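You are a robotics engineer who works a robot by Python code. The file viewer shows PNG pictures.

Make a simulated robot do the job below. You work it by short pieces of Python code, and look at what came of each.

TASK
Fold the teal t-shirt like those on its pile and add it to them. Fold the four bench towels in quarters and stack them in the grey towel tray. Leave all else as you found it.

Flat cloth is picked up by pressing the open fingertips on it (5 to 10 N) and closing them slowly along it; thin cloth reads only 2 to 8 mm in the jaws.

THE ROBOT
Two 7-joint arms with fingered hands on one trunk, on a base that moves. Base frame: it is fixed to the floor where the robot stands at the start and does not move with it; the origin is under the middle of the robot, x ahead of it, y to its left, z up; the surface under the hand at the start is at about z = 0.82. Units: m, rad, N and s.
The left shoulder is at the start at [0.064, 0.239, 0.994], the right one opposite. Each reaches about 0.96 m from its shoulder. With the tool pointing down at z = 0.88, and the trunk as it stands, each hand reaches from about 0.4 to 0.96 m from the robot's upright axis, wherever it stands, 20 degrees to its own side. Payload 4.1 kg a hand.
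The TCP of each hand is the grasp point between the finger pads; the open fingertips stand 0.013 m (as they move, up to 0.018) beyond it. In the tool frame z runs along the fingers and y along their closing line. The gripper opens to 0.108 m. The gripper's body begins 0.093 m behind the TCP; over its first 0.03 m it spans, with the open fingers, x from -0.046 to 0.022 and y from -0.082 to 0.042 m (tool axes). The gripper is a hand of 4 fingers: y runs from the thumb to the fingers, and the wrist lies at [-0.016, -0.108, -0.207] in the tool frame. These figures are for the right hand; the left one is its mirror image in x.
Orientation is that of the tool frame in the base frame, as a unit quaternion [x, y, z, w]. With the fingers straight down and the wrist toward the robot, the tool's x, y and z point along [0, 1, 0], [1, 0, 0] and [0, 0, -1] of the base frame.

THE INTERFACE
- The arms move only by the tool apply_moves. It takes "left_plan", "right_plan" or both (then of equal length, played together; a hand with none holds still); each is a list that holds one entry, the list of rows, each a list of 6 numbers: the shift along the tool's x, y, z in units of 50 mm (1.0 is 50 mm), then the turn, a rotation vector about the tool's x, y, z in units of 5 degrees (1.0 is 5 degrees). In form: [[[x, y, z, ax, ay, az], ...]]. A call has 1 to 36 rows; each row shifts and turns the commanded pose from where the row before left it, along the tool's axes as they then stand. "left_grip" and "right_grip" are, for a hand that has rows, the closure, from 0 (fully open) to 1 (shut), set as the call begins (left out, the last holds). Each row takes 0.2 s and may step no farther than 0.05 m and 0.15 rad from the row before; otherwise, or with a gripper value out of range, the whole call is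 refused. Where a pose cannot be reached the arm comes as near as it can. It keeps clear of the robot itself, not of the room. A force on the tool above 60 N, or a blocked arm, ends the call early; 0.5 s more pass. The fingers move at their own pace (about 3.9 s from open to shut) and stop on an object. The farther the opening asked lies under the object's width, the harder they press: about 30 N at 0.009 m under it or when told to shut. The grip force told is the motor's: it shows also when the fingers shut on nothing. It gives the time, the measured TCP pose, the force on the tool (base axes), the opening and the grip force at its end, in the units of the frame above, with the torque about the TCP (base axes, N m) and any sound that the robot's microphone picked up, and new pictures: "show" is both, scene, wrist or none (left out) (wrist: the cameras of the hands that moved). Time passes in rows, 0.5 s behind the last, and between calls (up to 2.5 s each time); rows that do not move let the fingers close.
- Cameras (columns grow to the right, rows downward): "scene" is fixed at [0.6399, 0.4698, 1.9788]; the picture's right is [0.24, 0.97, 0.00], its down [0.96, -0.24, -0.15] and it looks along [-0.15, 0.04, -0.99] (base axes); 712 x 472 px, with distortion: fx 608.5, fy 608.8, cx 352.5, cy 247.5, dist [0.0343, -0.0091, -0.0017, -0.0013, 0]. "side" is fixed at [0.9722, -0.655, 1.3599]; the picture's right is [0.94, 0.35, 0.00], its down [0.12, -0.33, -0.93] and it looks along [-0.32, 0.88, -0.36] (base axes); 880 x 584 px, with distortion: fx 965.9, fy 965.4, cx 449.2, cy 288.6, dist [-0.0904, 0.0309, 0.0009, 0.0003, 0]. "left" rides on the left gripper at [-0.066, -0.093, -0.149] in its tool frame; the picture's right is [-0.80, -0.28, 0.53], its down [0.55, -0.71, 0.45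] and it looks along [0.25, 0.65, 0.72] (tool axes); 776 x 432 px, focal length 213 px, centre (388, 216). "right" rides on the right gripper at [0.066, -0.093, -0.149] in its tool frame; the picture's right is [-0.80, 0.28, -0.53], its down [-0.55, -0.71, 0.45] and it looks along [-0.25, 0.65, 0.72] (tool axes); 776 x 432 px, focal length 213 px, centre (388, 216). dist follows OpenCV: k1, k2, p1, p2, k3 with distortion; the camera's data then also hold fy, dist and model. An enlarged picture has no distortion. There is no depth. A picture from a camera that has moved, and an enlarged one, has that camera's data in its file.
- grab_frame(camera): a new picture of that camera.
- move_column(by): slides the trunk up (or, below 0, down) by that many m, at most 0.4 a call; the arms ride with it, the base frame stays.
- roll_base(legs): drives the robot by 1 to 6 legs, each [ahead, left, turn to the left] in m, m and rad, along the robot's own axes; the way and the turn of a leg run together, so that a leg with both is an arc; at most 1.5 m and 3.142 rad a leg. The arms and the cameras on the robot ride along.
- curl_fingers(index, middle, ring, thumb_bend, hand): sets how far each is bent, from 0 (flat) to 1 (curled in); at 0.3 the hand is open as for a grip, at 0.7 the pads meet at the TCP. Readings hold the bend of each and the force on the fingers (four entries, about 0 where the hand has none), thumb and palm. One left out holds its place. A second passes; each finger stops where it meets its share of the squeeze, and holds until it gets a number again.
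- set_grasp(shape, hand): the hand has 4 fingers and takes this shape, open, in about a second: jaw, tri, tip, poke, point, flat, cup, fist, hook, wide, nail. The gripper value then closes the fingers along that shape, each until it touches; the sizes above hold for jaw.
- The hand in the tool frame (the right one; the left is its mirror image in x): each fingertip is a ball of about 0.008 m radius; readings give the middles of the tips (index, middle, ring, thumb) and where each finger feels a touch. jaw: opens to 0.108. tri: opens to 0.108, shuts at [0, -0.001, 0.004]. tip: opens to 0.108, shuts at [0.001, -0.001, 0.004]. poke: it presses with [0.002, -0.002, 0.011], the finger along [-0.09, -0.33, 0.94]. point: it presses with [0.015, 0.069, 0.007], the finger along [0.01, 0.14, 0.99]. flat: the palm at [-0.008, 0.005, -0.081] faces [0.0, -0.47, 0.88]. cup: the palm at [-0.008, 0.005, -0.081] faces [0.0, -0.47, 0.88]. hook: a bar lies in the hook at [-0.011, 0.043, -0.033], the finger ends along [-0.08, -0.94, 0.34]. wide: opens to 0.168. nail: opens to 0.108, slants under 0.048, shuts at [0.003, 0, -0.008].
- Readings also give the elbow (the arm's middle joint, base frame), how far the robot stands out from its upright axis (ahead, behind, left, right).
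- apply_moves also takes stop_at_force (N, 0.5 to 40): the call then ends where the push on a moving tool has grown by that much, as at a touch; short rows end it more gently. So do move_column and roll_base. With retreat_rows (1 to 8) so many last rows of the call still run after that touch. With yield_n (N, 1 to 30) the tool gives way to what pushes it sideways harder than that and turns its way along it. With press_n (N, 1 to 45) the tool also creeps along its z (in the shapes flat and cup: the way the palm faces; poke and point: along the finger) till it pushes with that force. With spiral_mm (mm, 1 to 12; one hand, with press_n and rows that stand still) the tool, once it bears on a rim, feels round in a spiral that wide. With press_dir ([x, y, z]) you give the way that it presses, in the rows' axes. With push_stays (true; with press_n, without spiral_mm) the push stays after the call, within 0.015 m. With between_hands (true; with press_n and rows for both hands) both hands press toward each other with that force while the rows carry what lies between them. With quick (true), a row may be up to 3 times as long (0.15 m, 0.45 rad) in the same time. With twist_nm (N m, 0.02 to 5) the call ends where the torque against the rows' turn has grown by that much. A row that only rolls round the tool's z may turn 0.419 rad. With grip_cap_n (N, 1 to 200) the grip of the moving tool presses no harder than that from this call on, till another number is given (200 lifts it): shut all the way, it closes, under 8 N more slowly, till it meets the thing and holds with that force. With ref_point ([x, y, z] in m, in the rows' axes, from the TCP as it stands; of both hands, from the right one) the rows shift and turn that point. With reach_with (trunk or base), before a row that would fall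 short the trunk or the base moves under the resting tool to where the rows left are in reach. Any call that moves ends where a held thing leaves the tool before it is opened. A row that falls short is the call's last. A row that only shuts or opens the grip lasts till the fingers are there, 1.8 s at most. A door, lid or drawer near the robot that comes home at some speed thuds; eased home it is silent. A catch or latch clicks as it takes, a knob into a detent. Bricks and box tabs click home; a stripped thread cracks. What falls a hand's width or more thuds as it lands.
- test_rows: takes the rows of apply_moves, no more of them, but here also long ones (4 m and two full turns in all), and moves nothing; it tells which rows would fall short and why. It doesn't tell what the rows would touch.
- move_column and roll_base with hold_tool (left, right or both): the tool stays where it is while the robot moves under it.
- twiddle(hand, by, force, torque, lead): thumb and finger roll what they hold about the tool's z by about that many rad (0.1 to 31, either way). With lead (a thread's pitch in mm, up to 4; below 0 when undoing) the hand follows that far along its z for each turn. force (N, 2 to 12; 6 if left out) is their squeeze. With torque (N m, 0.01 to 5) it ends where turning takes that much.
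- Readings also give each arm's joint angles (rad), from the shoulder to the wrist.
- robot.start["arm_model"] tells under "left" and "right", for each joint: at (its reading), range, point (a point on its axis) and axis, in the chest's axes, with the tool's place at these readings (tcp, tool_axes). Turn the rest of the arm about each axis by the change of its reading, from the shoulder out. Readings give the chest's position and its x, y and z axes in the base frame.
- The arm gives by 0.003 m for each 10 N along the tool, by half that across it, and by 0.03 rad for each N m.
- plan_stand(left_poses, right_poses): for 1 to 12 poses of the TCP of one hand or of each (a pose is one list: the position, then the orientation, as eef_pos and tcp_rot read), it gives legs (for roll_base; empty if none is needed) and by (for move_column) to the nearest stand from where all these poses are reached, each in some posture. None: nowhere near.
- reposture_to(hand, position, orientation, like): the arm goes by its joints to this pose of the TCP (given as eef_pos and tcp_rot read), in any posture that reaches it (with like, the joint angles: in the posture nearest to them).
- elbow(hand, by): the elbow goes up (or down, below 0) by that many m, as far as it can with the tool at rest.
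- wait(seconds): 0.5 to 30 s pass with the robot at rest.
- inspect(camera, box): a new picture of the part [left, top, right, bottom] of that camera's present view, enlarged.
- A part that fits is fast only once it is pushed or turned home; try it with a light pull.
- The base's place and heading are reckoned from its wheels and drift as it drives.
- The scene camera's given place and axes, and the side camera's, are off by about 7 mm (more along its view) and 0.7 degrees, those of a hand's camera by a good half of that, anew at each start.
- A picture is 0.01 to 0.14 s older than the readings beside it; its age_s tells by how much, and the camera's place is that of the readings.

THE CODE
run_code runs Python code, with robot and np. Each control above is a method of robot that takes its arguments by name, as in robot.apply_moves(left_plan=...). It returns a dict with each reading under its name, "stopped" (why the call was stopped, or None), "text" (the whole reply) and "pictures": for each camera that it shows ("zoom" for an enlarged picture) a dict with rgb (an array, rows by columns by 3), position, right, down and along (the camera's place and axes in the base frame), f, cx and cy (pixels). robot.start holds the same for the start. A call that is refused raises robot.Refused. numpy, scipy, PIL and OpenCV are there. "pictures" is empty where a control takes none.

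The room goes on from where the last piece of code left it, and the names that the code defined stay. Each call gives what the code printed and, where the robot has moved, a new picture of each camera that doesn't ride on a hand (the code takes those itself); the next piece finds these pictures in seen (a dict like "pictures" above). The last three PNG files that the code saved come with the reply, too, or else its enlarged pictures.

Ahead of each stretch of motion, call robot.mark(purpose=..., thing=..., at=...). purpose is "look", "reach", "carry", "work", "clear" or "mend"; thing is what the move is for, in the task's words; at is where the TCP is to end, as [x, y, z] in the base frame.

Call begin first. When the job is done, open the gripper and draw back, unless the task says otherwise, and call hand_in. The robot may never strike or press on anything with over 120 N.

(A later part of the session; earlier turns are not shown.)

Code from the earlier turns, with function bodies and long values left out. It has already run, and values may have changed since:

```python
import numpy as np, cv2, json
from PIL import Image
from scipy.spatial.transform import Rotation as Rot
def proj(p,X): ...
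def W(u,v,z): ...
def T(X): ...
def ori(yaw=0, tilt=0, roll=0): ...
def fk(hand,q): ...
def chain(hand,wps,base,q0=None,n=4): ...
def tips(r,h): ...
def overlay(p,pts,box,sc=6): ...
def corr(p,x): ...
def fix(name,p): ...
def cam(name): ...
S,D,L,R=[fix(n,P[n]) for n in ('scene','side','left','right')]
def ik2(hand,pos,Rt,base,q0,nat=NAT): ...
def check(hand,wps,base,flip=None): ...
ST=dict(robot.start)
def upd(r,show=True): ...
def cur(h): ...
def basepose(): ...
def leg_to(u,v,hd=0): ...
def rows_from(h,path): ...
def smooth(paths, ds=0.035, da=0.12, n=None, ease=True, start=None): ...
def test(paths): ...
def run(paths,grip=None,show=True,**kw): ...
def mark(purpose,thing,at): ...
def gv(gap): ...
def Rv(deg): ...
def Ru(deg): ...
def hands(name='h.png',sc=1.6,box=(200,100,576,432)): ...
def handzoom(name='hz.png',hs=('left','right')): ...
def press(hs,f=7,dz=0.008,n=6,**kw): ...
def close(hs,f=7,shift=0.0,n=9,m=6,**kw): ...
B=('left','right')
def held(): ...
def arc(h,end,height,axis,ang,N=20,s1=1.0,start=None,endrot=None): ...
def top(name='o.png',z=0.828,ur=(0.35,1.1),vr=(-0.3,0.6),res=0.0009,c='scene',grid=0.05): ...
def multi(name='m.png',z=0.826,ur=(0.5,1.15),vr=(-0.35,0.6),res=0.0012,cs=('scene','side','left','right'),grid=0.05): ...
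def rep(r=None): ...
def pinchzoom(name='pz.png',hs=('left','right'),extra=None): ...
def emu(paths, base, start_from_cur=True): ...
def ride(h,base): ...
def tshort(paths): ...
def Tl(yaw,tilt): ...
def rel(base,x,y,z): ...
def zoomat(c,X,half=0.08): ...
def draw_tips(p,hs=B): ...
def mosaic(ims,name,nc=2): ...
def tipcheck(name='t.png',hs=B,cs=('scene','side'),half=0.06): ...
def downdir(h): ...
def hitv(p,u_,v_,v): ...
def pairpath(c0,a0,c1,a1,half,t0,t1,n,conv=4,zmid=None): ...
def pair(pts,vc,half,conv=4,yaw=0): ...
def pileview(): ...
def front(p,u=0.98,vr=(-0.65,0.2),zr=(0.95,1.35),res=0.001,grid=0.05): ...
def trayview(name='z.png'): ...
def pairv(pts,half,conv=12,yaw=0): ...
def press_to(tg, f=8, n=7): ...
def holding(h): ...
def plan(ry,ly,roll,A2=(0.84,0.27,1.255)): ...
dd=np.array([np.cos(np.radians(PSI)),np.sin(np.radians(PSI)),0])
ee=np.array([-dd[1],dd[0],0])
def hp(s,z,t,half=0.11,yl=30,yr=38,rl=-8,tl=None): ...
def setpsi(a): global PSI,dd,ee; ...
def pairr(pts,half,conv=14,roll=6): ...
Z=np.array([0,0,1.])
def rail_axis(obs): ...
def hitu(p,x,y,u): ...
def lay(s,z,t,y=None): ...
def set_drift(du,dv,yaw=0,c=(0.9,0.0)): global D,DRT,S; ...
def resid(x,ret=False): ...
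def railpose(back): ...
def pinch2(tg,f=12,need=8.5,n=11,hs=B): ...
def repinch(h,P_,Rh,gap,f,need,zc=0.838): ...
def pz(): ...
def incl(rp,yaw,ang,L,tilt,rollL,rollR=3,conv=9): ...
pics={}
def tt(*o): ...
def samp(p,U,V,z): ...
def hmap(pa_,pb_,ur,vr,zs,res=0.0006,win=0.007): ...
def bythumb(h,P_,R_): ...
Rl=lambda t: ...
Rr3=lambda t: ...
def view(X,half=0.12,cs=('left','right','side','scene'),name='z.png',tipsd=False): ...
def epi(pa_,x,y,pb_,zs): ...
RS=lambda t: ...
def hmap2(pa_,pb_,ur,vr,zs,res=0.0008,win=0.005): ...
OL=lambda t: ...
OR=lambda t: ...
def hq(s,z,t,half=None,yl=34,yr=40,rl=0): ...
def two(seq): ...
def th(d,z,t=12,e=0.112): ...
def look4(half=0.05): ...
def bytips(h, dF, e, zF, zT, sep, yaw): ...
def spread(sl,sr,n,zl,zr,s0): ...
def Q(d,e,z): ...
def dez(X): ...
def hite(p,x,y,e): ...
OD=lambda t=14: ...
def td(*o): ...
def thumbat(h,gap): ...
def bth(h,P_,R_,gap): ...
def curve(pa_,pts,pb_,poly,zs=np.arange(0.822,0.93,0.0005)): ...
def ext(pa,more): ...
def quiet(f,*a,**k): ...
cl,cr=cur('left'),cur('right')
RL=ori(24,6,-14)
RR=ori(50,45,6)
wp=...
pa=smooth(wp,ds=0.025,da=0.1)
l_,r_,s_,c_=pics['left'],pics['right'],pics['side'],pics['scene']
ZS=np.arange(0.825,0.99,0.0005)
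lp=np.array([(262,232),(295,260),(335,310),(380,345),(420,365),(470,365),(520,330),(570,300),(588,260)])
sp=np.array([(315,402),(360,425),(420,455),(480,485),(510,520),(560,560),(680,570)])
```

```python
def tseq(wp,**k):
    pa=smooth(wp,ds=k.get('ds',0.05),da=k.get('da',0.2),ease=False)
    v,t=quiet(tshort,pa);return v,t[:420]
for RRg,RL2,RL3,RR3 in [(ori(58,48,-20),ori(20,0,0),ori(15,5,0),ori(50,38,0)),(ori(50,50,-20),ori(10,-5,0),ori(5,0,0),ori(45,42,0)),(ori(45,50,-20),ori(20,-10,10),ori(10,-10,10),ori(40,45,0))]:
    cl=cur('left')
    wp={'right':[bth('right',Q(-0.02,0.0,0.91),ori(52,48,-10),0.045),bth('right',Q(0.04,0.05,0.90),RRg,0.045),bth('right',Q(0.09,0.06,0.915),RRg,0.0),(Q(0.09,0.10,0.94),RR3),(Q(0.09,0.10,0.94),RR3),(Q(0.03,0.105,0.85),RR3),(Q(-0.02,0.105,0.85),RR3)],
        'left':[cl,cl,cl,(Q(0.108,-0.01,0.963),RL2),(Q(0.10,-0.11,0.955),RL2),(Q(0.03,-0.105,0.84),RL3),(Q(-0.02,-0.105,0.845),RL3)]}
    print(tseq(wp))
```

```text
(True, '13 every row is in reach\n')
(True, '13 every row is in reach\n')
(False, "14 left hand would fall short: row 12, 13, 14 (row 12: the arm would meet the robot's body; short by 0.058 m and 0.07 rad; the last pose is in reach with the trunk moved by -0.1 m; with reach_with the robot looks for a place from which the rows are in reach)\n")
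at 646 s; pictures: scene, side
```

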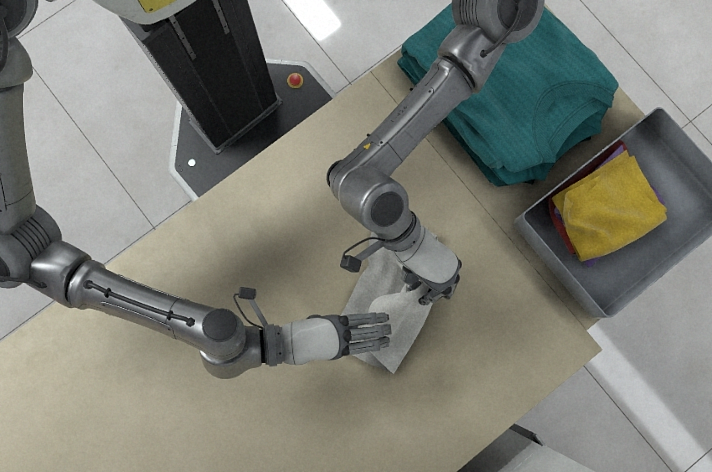

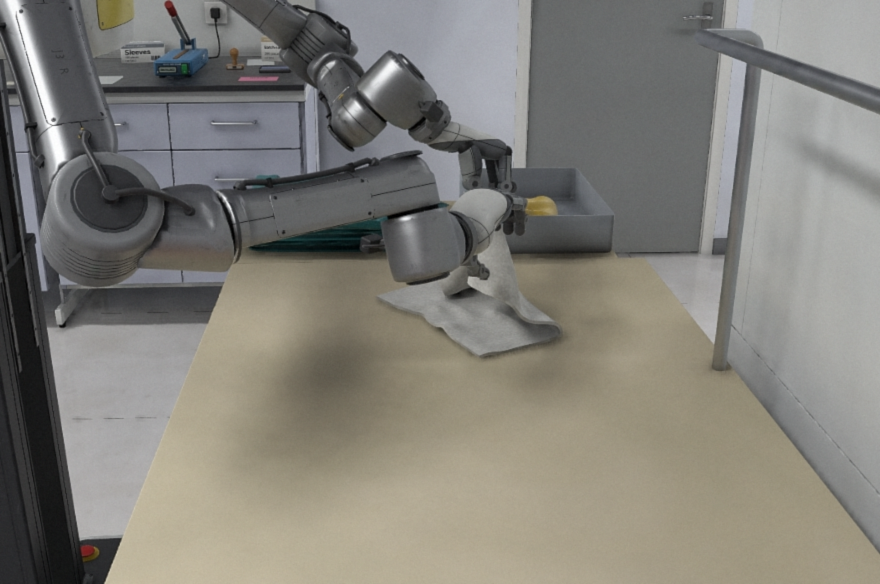

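```python
def spheres(h,pose,gap=0.0):
    p,R_=pose;sg=1 if h=='right' else -1;L=[]
    def cap(a,b,r,n=5,name=''):
        for s in np.linspace(0,1,n):
            x=np.array(a)*(1-s)+np.array(b)*s;x=x*[sg,1,1];L.append((np.array(p)+T(R_.apply(x)),r,name))
    g=gap/2+0.008
    for x0,x1 in ((0.012,0.009),(-0.012,-0.01),(-0.036,-0.028)):
        cap((x0,0.035,-0.09),(x0,0.028+g*0.75,-0.035),0.011,4,'fing');cap((x0,0.028+g*0.75,-0.035),(x1,g,0.004),0.010,4,'fing')
    cap((-0.015,-0.055,-0.10),(-0.007,-0.035-g*0.6,-0.045),0.016,4,'thumb');cap((-0.007,-0.035-g*0.6,-0.045),(0,-g,0.003),0.011,4,'thumb')
    cap((-0.013,0.005,-0.105),(-0.016,-0.06,-0.165),0.037,5,'palm')
    cap((-0.016,-0.075,-0.18),(-0.016,-0.108,-0.207),0.043,2,'flange')
    cap((-0.016,-0.135,-0.232),(-0.016,-0.16,-0.255),0.07,2,'housing')
    cap((0.072,-0.10,-0.16),(0.072,-0.10,-0.16),0.024,1,'cam');cap((0.066,-0.11,-0.165),(0.01,-0.10,-0.20),0.015,4,'brk')
    return L
def clear(pl,pr,gl=0,gr=0):
    A=spheres('left',pl,gl);B_=spheres('right',pr,gr)
    a=np.array([x[0] for x in A]);b=np.array([x[0] for x in B_]);dm=np.linalg.norm(a[:,None]-b[None],axis=2)-np.array([x[1] for x in A])[:,None]-np.array([x[1] for x in B_])[None]
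    i,j=np.unravel_index(dm.argmin(),dm.shape);return round(float(dm.min()),3),A[i][2],B_[j][2]
print(clear(cur('left'),cur('right'),0,0.055))
for h in B:
    for x,r0,n in spheres(h,cur(h)):
        if n in('housing','cam','flange'): print(h,n,np.round(x,3),np.round(proj(S,W(*x))[0]),np.round(proj(D,W(*x))[0]))
RRg,RL2,RL3,RR3=ori(58,48,-20),ori(20,0,0),ori(15,5,0),ori(50,38,0)
cl=cur('left')
wp={'right':[bth('right',Q(-0.02,0.0,0.91),ori(52,48,-10),0.045),bth('right',Q(0.04,0.05,0.90),RRg,0.045),bth('right',Q(0.09,0.06,0.915),RRg,0.0),(Q(0.09,0.10,0.94),RR3),(Q(0.09,0.10,0.94),RR3),(Q(0.03,0.105,0.85),RR3),(Q(-0.02,0.105,0.85),RR3)],
    'left':[cl,cl,cl,(Q(0.108,-0.01,0.963),RL2),(Q(0.10,-0.11,0.955),RL2),(Q(0.03,-0.105,0.84),RL3),(Q(-0.02,-0.105,0.845),RL3)]}
pa=smooth(wp,ds=0.03,ease=False)
for a,b in zip(pa['left'],pa['right']): print(np.round(a[0],2),np.round(b[0],2),clear(a,b,0,0.045))
```

```text
(0.051, 'thumb', 'fing')
left flange [0.691 0.29  1.126] [392. 216.] [416.  99.]
left flange [0.656 0.282 1.148] [372. 197.] [391.  84.]
left housing [0.627 0.276 1.17 ] [355. 180.] [369.  69.]
left housing [0.599 0.27  1.189] [339. 163.] [349.  55.]
left cam [0.704 0.197 1.126] [348. 265.] [432. 112.]
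right flange [0.689 0.012 1.022] [250. 343.] [433. 233.]
right flange [ 0.664 -0.022  1.018] [223. 345.] [414. 246.]
right housing [ 0.642 -0.052  1.016] [199. 346.] [396. 257.]
right housing [ 0.622 -0.079  1.015] [177. 348.] [378. 267.]
right cam [0.613 0.062 0.997] [247. 286.] [366. 242.]
[0.8  0.27 0.96] [0.74 0.18 0.94] (0.047, 'thumb', 'fing')
[0.8  0.27 0.96] [0.72 0.2  0.94] (0.043, 'thumb', 'fing')
[0.8  0.27 0.96] [0.7  0.21 0.94] (0.041, 'thumb', 'fing')
[0.8  0.27 0.96] [0.7  0.23 0.93] (0.025, 'thumb', 'fing')
[0.8  0.27 0.96] [0.71 0.26 0.93] (0.002, 'thumb', 'fing')
[0.8  0.27 0.96] [0.72 0.29 0.92] (-0.01, 'thumb', 'fing')
[0.8  0.27 0.96] [0.74 0.31 0.92] (-0.013, 'thumb', 'fing')
[0.8  0.27 0.96] [0.75 0.32 0.92] (-0.013, 'thumb', 'fing')
[0.8  0.27 0.96] [0.74 0.33 0.93] (0.0, 'thumb', 'fing')
[0.8  0.27 0.96] [0.73 0.34 0.94] (0.011, 'thumb', 'palm')
[0.81 0.26 0.96] [0.73 0.34 0.94] (0.019, 'thumb', 'palm')
[0.83 0.23 0.96] [0.73 0.34 0.94] (0.046, 'thumb', 'palm')
[0.84 0.2  0.96] [0.73 0.34 0.94] (0.063, 'housing', 'housing')
[0.85 0.18 0.96] [0.73 0.34 0.94] (0.066, 'housing', 'housing')
[0.85 0.17 0.94] [0.73 0.34 0.93] (0.058, 'housing', 'housing')
[0.84 0.16 0.92] [0.72 0.34 0.91] (0.048, 'housing', 'housing')
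[0.83 0.16 0.88] [0.71 0.33 0.89] (0.037, 'housing', 'housing')
[0.81 0.15 0.85] [0.69 0.32 0.86] (0.026, 'housing', 'housing')
[0.8  0.14 0.84] [0.68 0.32 0.85] (0.018, 'housing', 'housing')
[0.78 0.13 0.84] [0.66 0.3  0.85] (0.017, 'housing', 'housing')
[0.75 0.11 0.84] [0.63 0.29 0.85] (0.021, 'housing', 'housing')
at 646 s; pictures: none, as the robot has not moved
```

```python
view(Q(0.08,0.05,0.92),0.06,cs=('left','right'))
```

```text
at 646 s; pictures: z.png
```

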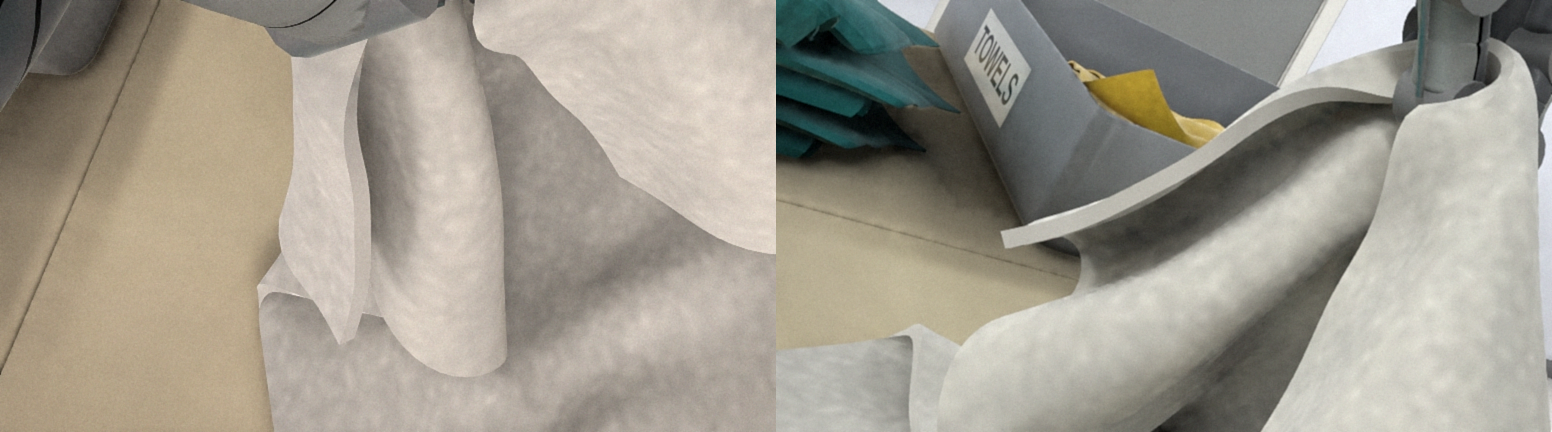

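```python
l_,r_=pics['left'],pics['right'];ZS=np.arange(0.83,1.0,0.0005)
td((l_,341,344),(r_,1003-776,232))
rp=np.array([(1005,247),(1060,238),(1120,215),(1180,182),(1240,140),(1300,106),(1350,100),(1390,103)])-[776,0]
print('hem lower');curve(l_,[(358,325),(370,260),(368,190),(358,130),(360,80),(366,48)],r_,rp,zs=ZS)
rv=np.array([(938,400),(950,355),(990,320),(1070,295),(1180,255),(1280,185),(1350,130),(1385,118)])-[776,0]
print('bulge top (approx)');curve(l_,[(420,340),(425,260),(420,180),(410,100)],r_,rv,zs=ZS)
print('back of slot end');td((l_,283,252),(r_,1081-776,268))
```

```text
[0.0704 0.0793 0.8977] [0.0005 0.0005]
hem lower
(358, 325) [0.0715, 0.0729, 0.899] 0.6
(370, 260) [0.0768, 0.0596, 0.9145] 0.1
(368, 190) [0.0803, 0.0471, 0.9385] 0.3
(358, 130) [0.0846, 0.0396, 0.9555] 0.4
(360, 80) [0.089, 0.0328, 0.9645] 0.1
(366, 48) [0.0921, 0.0281, 0.9685] 0.5
bulge top (approx)
(420, 340) [0.0648, 0.0638, 0.885] 0.4
(425, 260) [0.0741, 0.0506, 0.902] 0.1
(420, 180) [0.0831, 0.0395, 0.921] 0.0
(410, 100) [0.0874, 0.0282, 0.9485] 0.3
back of slot end
[0.1055 0.0855 0.8865] [0.0067 0.0067]
at 646 s; pictures: none, as the robot has not moved
```

```python
def orizy(z,y):
    z=np.array(z,float);z/=np.linalg.norm(z);y=np.array(y,float);y-=z*(y@z);y/=np.linalg.norm(y)
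    f=lambda a:W(*(a[0]*dd+a[1]*ee+a[2]*Z));z=f(z);y=f(y);return Rot.from_matrix(np.array([np.cross(y,z),y,z]).T)
G=0.03
cl=cur('left')
for zt,yt in [((0.85,0,-0.53),(0.33,0.78,0.53)),((0.85,0.1,-0.5),(0.33,0.65,0.68)),((0.85,-0.1,-0.5),(0.4,0.7,0.6))]:
  for RL1 in (cl[1],ori(22,-6,-4)):
    RRg=orizy(zt,yt);l1=(cl[0],RL1)
    wp={'right':[bth('right',Q(-0.015,-0.03,0.912),ori(54,48,-12),G),bth('right',Q(0.01,0.025,0.912),RRg,G),bth('right',Q(0.052,0.046,0.912),RRg,G),bth('right',Q(0.099,0.056,0.905),RRg,G)],'left':[l1]*4}
    pa=smooth(wp,ds=0.02,ease=False)
    cs=[clear(a,b,0,G) for a,b in zip(pa['left'],pa['right'])]
    fin=bth('right',Q(0.102,0.066,0.911),RRg,0)
    low=min(x[0][2]-x[1] for p in pa['right'] for x in spheres('right',p,G))
    print(zt,min(cs),cs[-1],clear(l1,fin),round(low,3),tseq(wp))
```

```text
(0.85, 0, -0.53) (0.011, 'thumb', 'palm') (0.011, 'thumb', 'palm') (0.011, 'thumb', 'palm') 0.878 (True, '8 every row is in reach\n')
(0.85, 0, -0.53) (0.028, 'thumb', 'palm') (0.028, 'thumb', 'palm') (0.02, 'fing', 'fing') 0.878 (True, '8 every row is in reach\n')
(0.85, 0.1, -0.5) (0.001, 'thumb', 'fing') (0.001, 'thumb', 'fing') (0.001, 'thumb', 'fing') 0.872 (True, '7 every row is in reach\n')
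(0.85, 0.1, -0.5) (0.019, 'thumb', 'palm') (0.019, 'thumb', 'palm') (0.014, 'fing', 'fing') 0.872 (True, '7 every row is in reach\n')
(0.85, -0.1, -0.5) (0.017, 'thumb', 'palm') (0.017, 'thumb', 'palm') (0.016, 'fing', 'fing') 0.872 (True, '7 every row is in reach\n')
(0.85, -0.1, -0.5) (0.023, 'fing', 'fing') (0.025, 'fing', 'fing') (0.017, 'fing', 'fing') 0.872 (True, '7 every row is in reach\n')
at 646 s; pictures: scene, side
```

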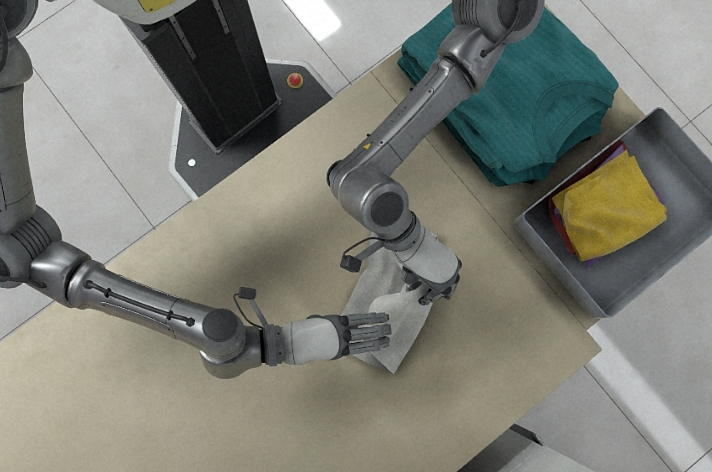

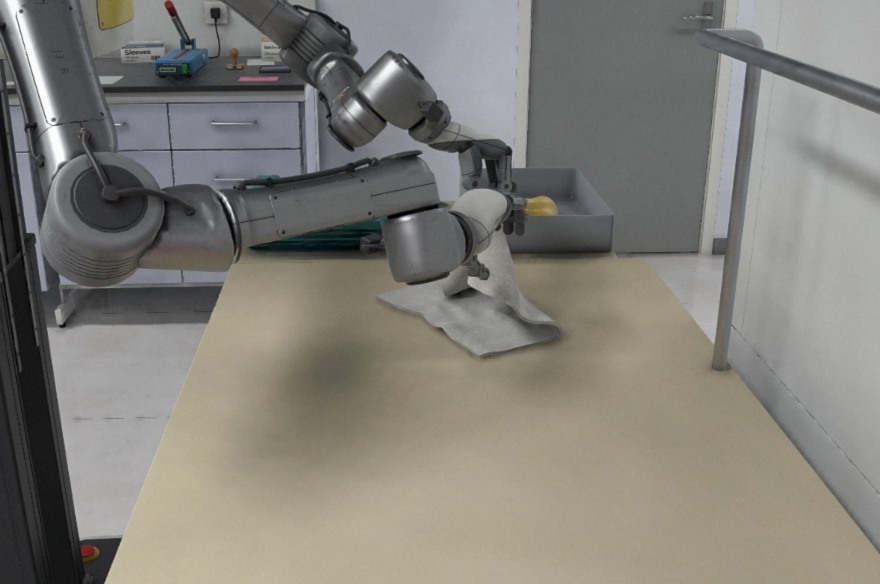

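```python
RRg=orizy((0.85,-0.05,-0.52),(0.36,0.75,0.56));l1=(cl[0],ori(23,-4,-8))
mark('mend','white towel',Q(0.05,0.06,0.925))
wp={'right':[bth('right',Q(-0.015,-0.035,0.912),ori(54,48,-10),G),bth('right',Q(0.005,0.02,0.912),RRg,G),bth('right',Q(0.045,0.044,0.913),RRg,G)],'left':[l1]*3}
pa=smooth(wp,ds=0.03)
print(min(clear(a,b,0,G) for a,b in zip(pa['left'],pa['right'])))
if tshort(pa): r=run(pa,grip={'right':gv(G)})
for h in B: print([dez(x).tolist() for x in tips(ST,h)])
view(Q(0.075,0.05,0.915),0.06)
```

```text
(0.034, 'thumb', 'fing')
11 every row is in reach
t 648.6 stopped None
  l [0.7997 0.2725 0.9636] F [0.2 1.6 2.3] gap 0.0 sep 0.0131 0.0135 lowtip 0.9491 elb [0.56 0.59 1.17] q [ 0.9  0.3 -1.3  1.6  0.3 -1.6  1.9]
  r [0.7174 0.2914 0.9257] F [ 0.2 -0.8  0.7] gap 0.0294 sep 0.0458 0.0453 lowtip 0.9047 elb [ 0.3  -0.07  1.04] q [ 0.1  0.4 -0.6  1.9  1.5 -0.4 -1.8]
[[0.1102, -0.0115, 0.9598], [0.1141, 0.0074, 0.9571], [0.1129, 0.0268, 0.9597], [0.0991, -0.0001, 0.9603]]
[[0.0609, 0.0854, 0.9297], [0.0679, 0.0725, 0.9417], [0.0701, 0.0611, 0.9568], [0.0451, 0.0446, 0.9127]]
at 649 s; pictures: scene, side, z.png
```

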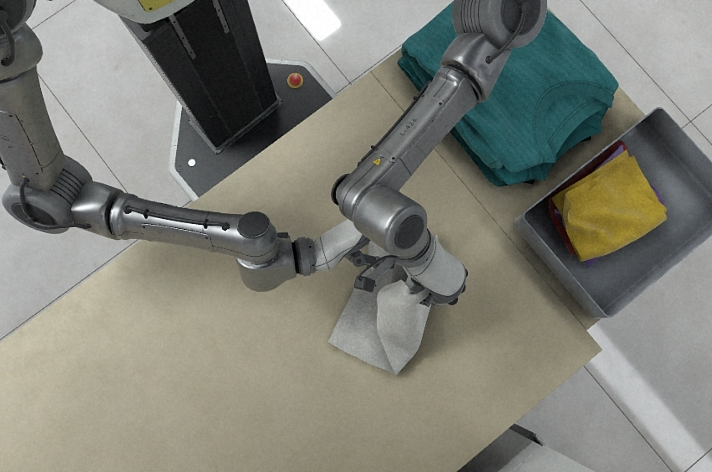

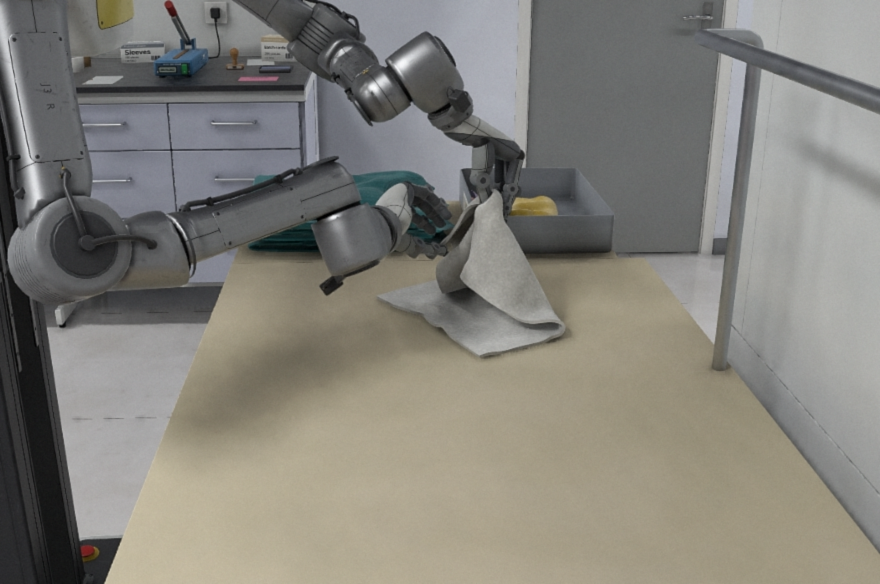

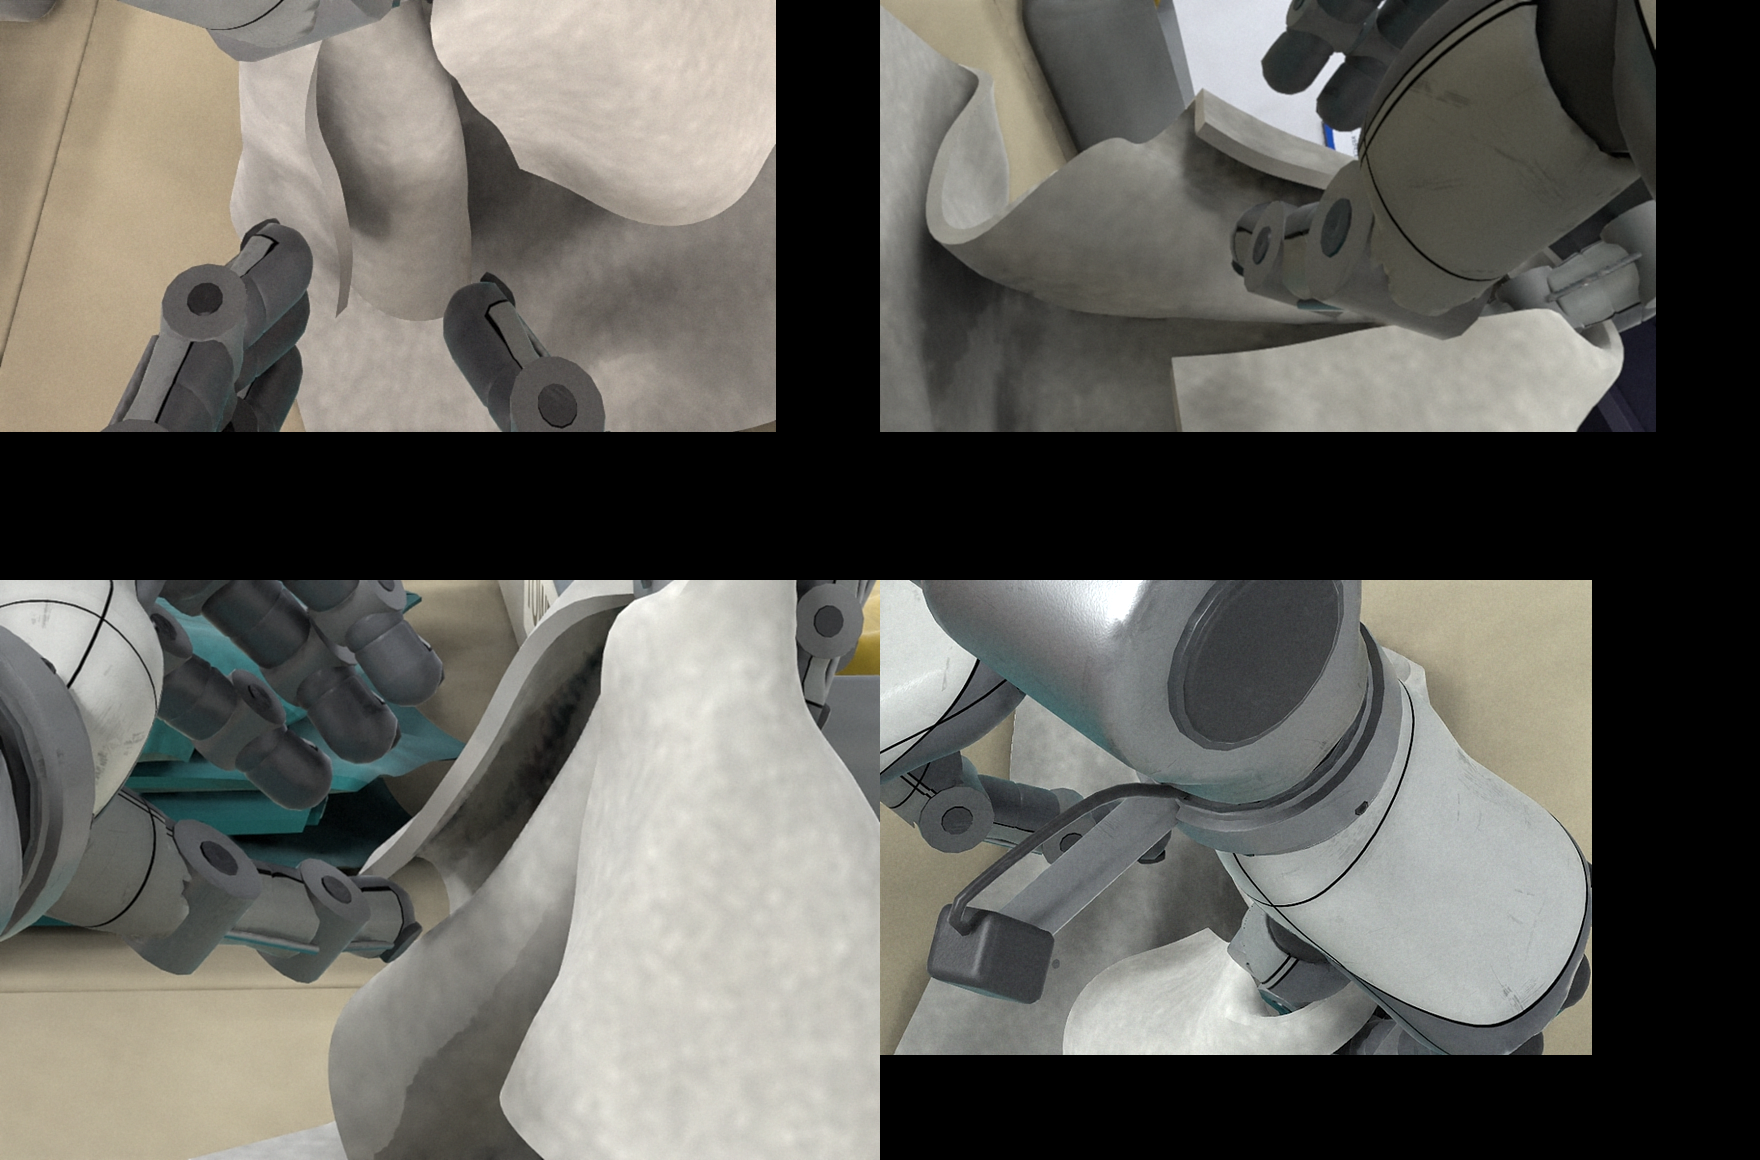

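```python
l_,r_,s_=pics['left'],pics['right'],pics['side']
td((l_,338,317),(r_,1201-880,92))
sp=np.array([(385,292),(425,255),(465,200),(505,140),(540,80),(575,40),(630,22)])
print('hem lower');curve(l_,[(349,290),(352,240),(342,190),(325,140),(318,90)],s_,sp,zs=ZS)
rp=np.array([(1195,133),(1240,162),(1290,182),(1325,190)])-[880,0]
curve(l_,[(349,290),(352,240),(342,190)],r_,rp,zs=ZS)
td((l_,232,215),(r_,1140-880,145))
print([np.round(proj(l_,x)[0]) for x in tips(ST,'right')])
print('right flap corner');td((l_,519,169),(r_,1172-880,358))
```

```text
[0.0663 0.0816 0.904 ] [0.0047 0.0047]
hem lower
(349, 290) [0.0683, 0.0672, 0.913] 20.7
(352, 240) [0.0753, 0.059, 0.919] 0.0
(342, 190) [0.0812, 0.05, 0.9345] 0.4
(325, 140) [0.0867, 0.0422, 0.951] 0.3
(318, 90) [0.0903, 0.0332, 0.966] 0.6
(349, 290) [0.0695, 0.0697, 0.9075] 0.1
(352, 240) [0.0745, 0.0576, 0.9225] 0.2
(342, 190) [0.0823, 0.0514, 0.931] 7.4
[0.1087 0.0928 0.8866] [0.0092 0.0092]
[array([264., 379.]), array([270., 314.]), array([271., 273.]), array([477., 338.])]
right flap corner
[0.0733 0.0239 0.8822] [0.0002 0.0002]
at 649 s; pictures: none, as the robot has not moved
```

```python
mark('mend','white towel',Q(0.10,0.065,0.915))
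path=[bth('right',Q(*p),RRg,G) for p in [(0.062,0.048,0.913),(0.078,0.051,0.912),(0.091,0.054,0.909),(0.098,0.056,0.907)]]
r=run({'right':path},show=False)
p1=zoomat('left',W(*Q(0.09,0.055,0.91)),0.05);p2=zoomat('right',W(*Q(0.09,0.055,0.91)),0.05);p3=zoomat('side',W(*Q(0.09,0.055,0.91)),0.05)
mosaic([Image.fromarray(p['rgb']) for p in (p1,p2,p3)],'z.png')
print([dez(x).tolist() for x in tips(ST,'right')])
```

```text
[[0.1131, 0.097, 0.9245], [0.1201, 0.0841, 0.9364], [0.1224, 0.0726, 0.9513], [0.0972, 0.0564, 0.9072]]
at 650 s; pictures: scene, side, z.png
```

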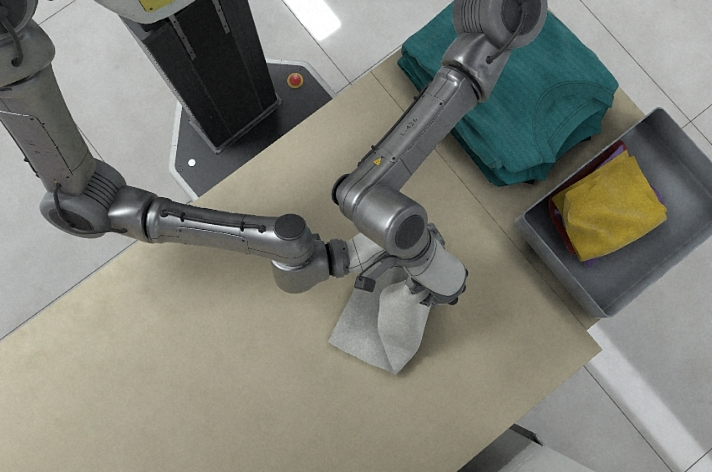

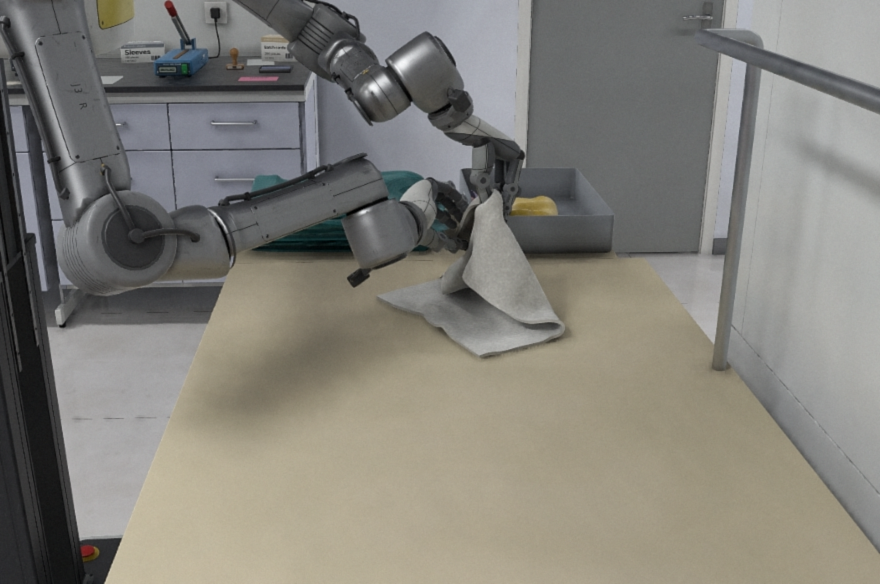

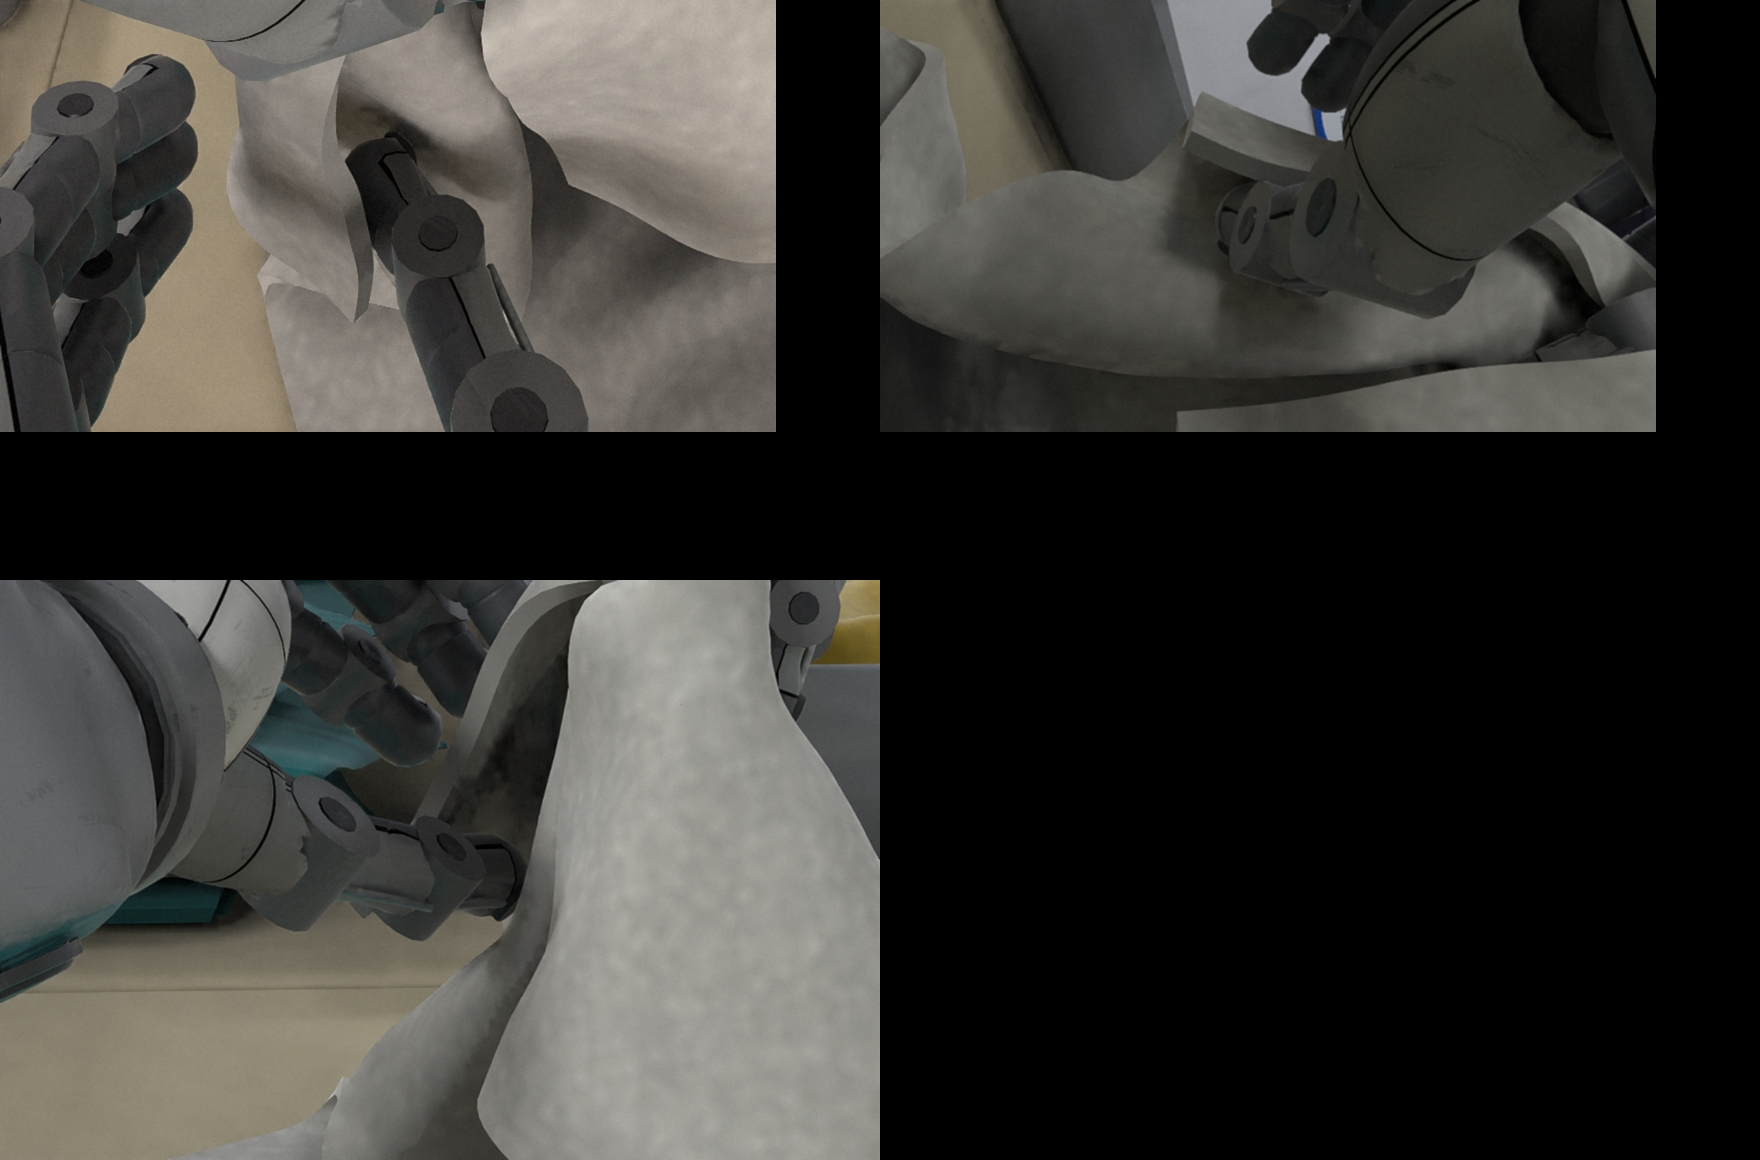

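```python
tp=[(0.102,0.058,0.907),(0.105,0.06,0.907),(0.107,0.061,0.908)]+[(0.107,0.062,0.909)]*4
path=[bth('right',Q(*p),RRg,max(0.002,G-0.0056*(i+1))) for i,p in enumerate(tp)]
print(clear(cur('left'),path[-1]))
r=run({'right':path},grip={'right':1.0})
print(holding('right'),[dez(x).tolist() for x in tips(ST,'right')])
view(Q(0.10,0.04,0.92),0.07)
```

```text
(0.016, 'fing', 'fing')
t 652.2 stopped None
  l [0.7998 0.2727 0.9634] F [0.1 1.6 2. ] gap 0.0 sep 0.0131 0.0135 lowtip 0.9489 elb [0.56 0.59 1.17] q [ 0.9  0.3 -1.3  1.6  0.3 -1.6  1.9]
  r [0.7607 0.3283 0.9165] F [0.5 1.9 1.2] gap 0.0 sep 0.0150 0.0153 lowtip 0.9003 elb [ 0.34 -0.04  1.04] q [ 0.2  0.3 -0.6  1.7  1.5 -0.4 -1.9]
True [[0.1103, 0.0762, 0.9101], [0.1166, 0.0641, 0.9226], [0.1187, 0.0489, 0.9339], [0.1071, 0.0589, 0.9083]]
at 653 s; pictures: scene, side, z.png
```

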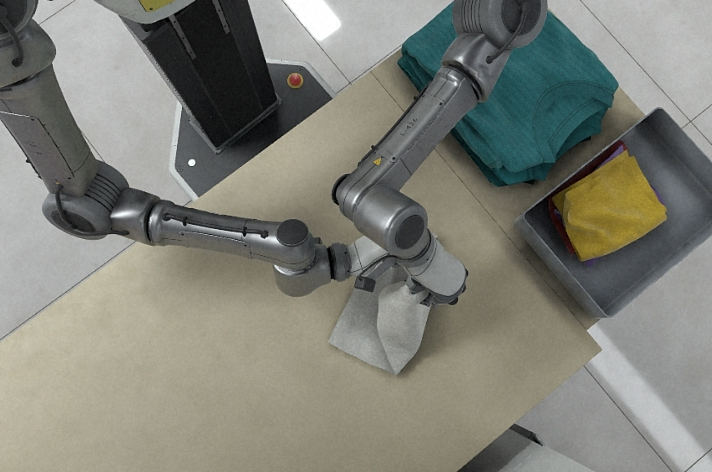

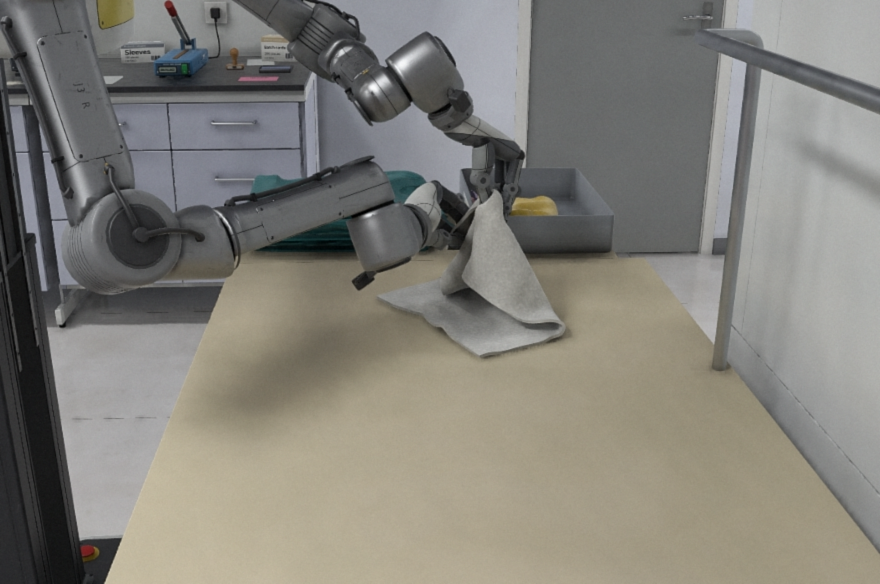

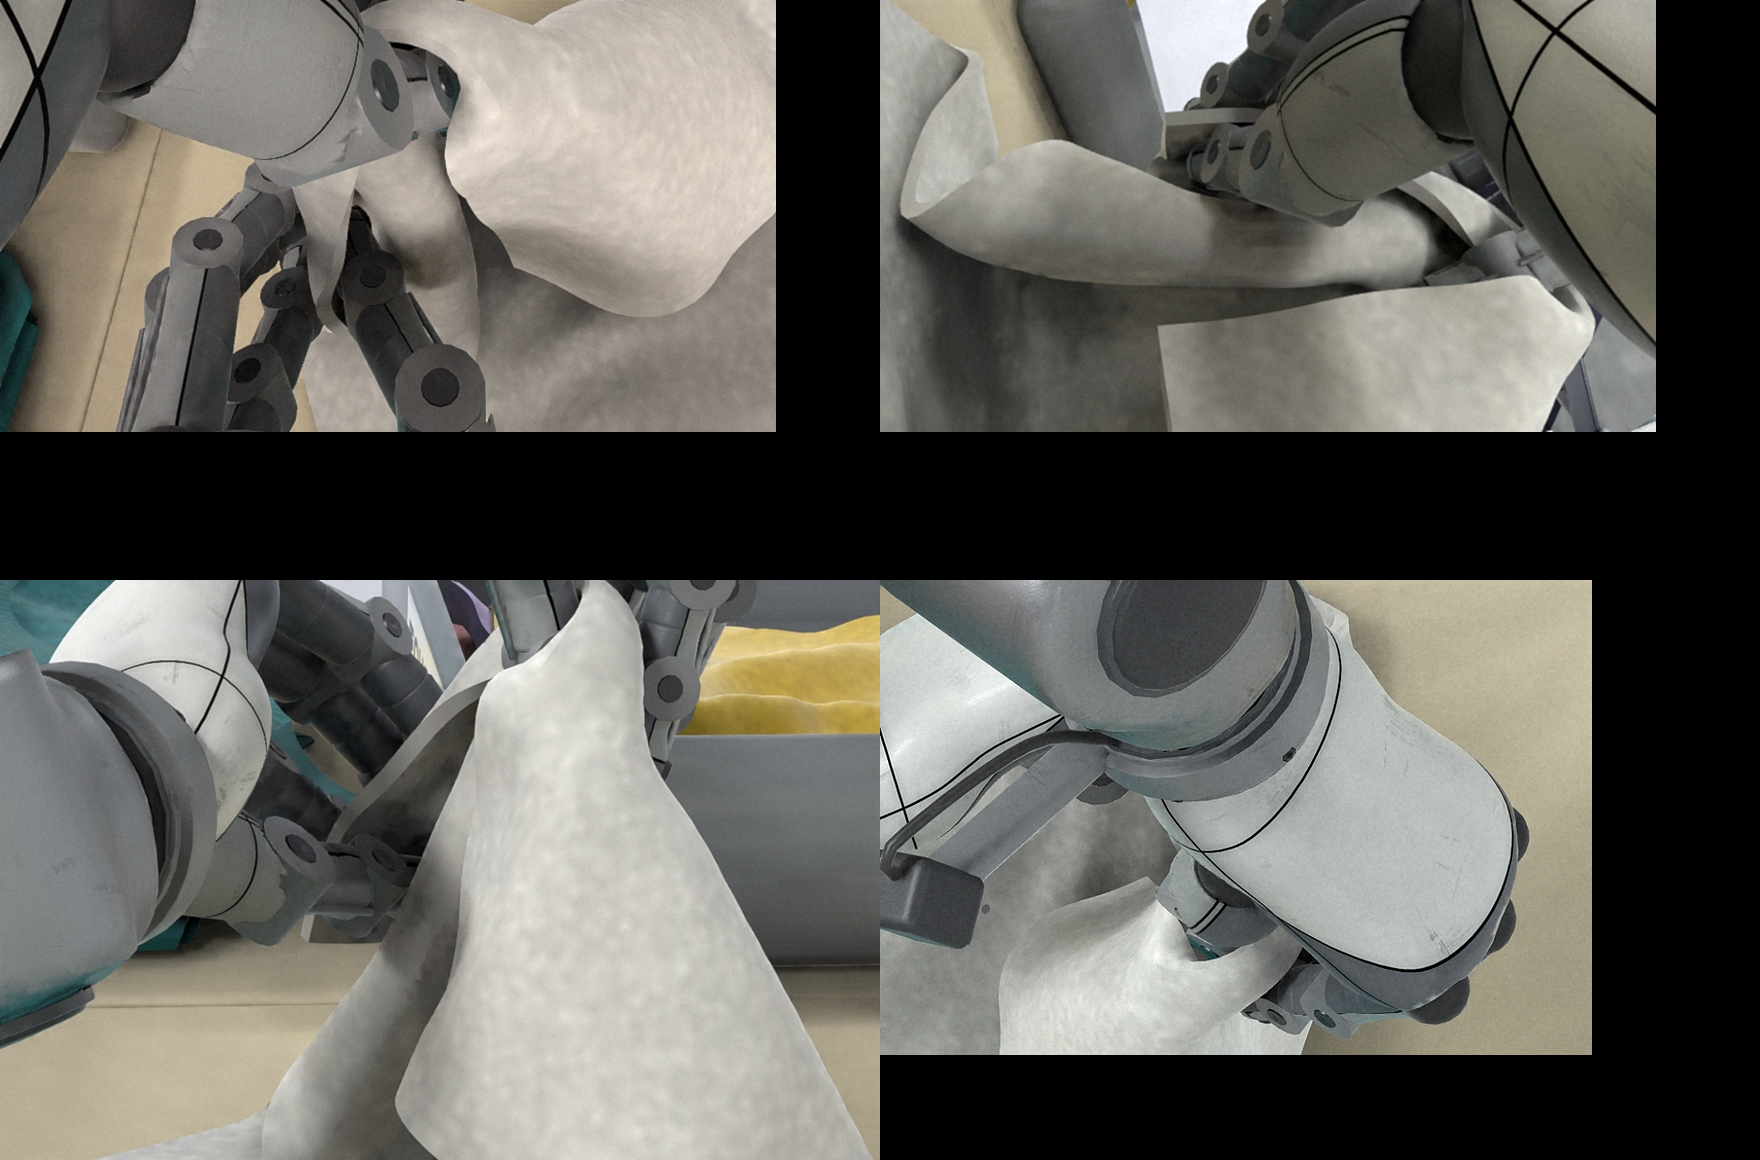

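```python
cl,cr=cur('left'),cur('right')
RR3=ori(52,46,-14);RL2=ori(26,-6,0)
wp={'right':[(Q(0.108,0.08,0.928),orizy((0.85,0.02,-0.55),(0.45,0.55,0.68))),(Q(0.105,0.092,0.945),RR3)],'left':[(Q(0.108,0.0,0.963),ori(25,-5,-4)),(Q(0.108,0.0,0.963),RL2)]}
pa=smooth(wp,ds=0.02)
print([clear(a,b) for a,b in zip(pa['left'],pa['right'])])
mark('mend','white towel',Q(0.105,0.092,0.945))
if min(clear(a,b)[0] for a,b in zip(pa['left'],pa['right']))>0.005 and tshort(pa):
    r=run(pa)
    view(Q(0.10,0.03,0.94),0.1)
print({k:ST[k] for k in ST if 'grip' in k or 'finger_force' in k})
```

```text
[(0.015, 'fing', 'fing'), (0.017, 'fing', 'fing'), (0.017, 'fing', 'fing'), (0.018, 'fing', 'fing'), (0.019, 'fing', 'fing'), (0.019, 'fing', 'fing'), (0.02, 'fing', 'fing'), (0.02, 'fing', 'fing')]
8 every row is in reach
t 655.5 stopped None
  l [0.7997 0.2718 0.9627] F [-0.1 -0.2  3.1] gap 0.0 sep 0.0131 0.0135 lowtip 0.9493 elb [0.58 0.56 1.18] q [ 1.   0.2 -1.3  1.5  0.4 -1.7  1.8]
  r [0.7444 0.3468 0.9446] F [ 1.2  0.2 -0.8] gap 0.0 sep 0.0113 0.0116 lowtip 0.9272 elb [0.25 0.1  1.01] q [-0.1 -0.  -0.4  1.8  0.7 -0.5 -0.9]
{'left_grip_force': 30.4, 'right_grip_force': 30.0}
at 656 s; pictures: scene, side, z.png
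```

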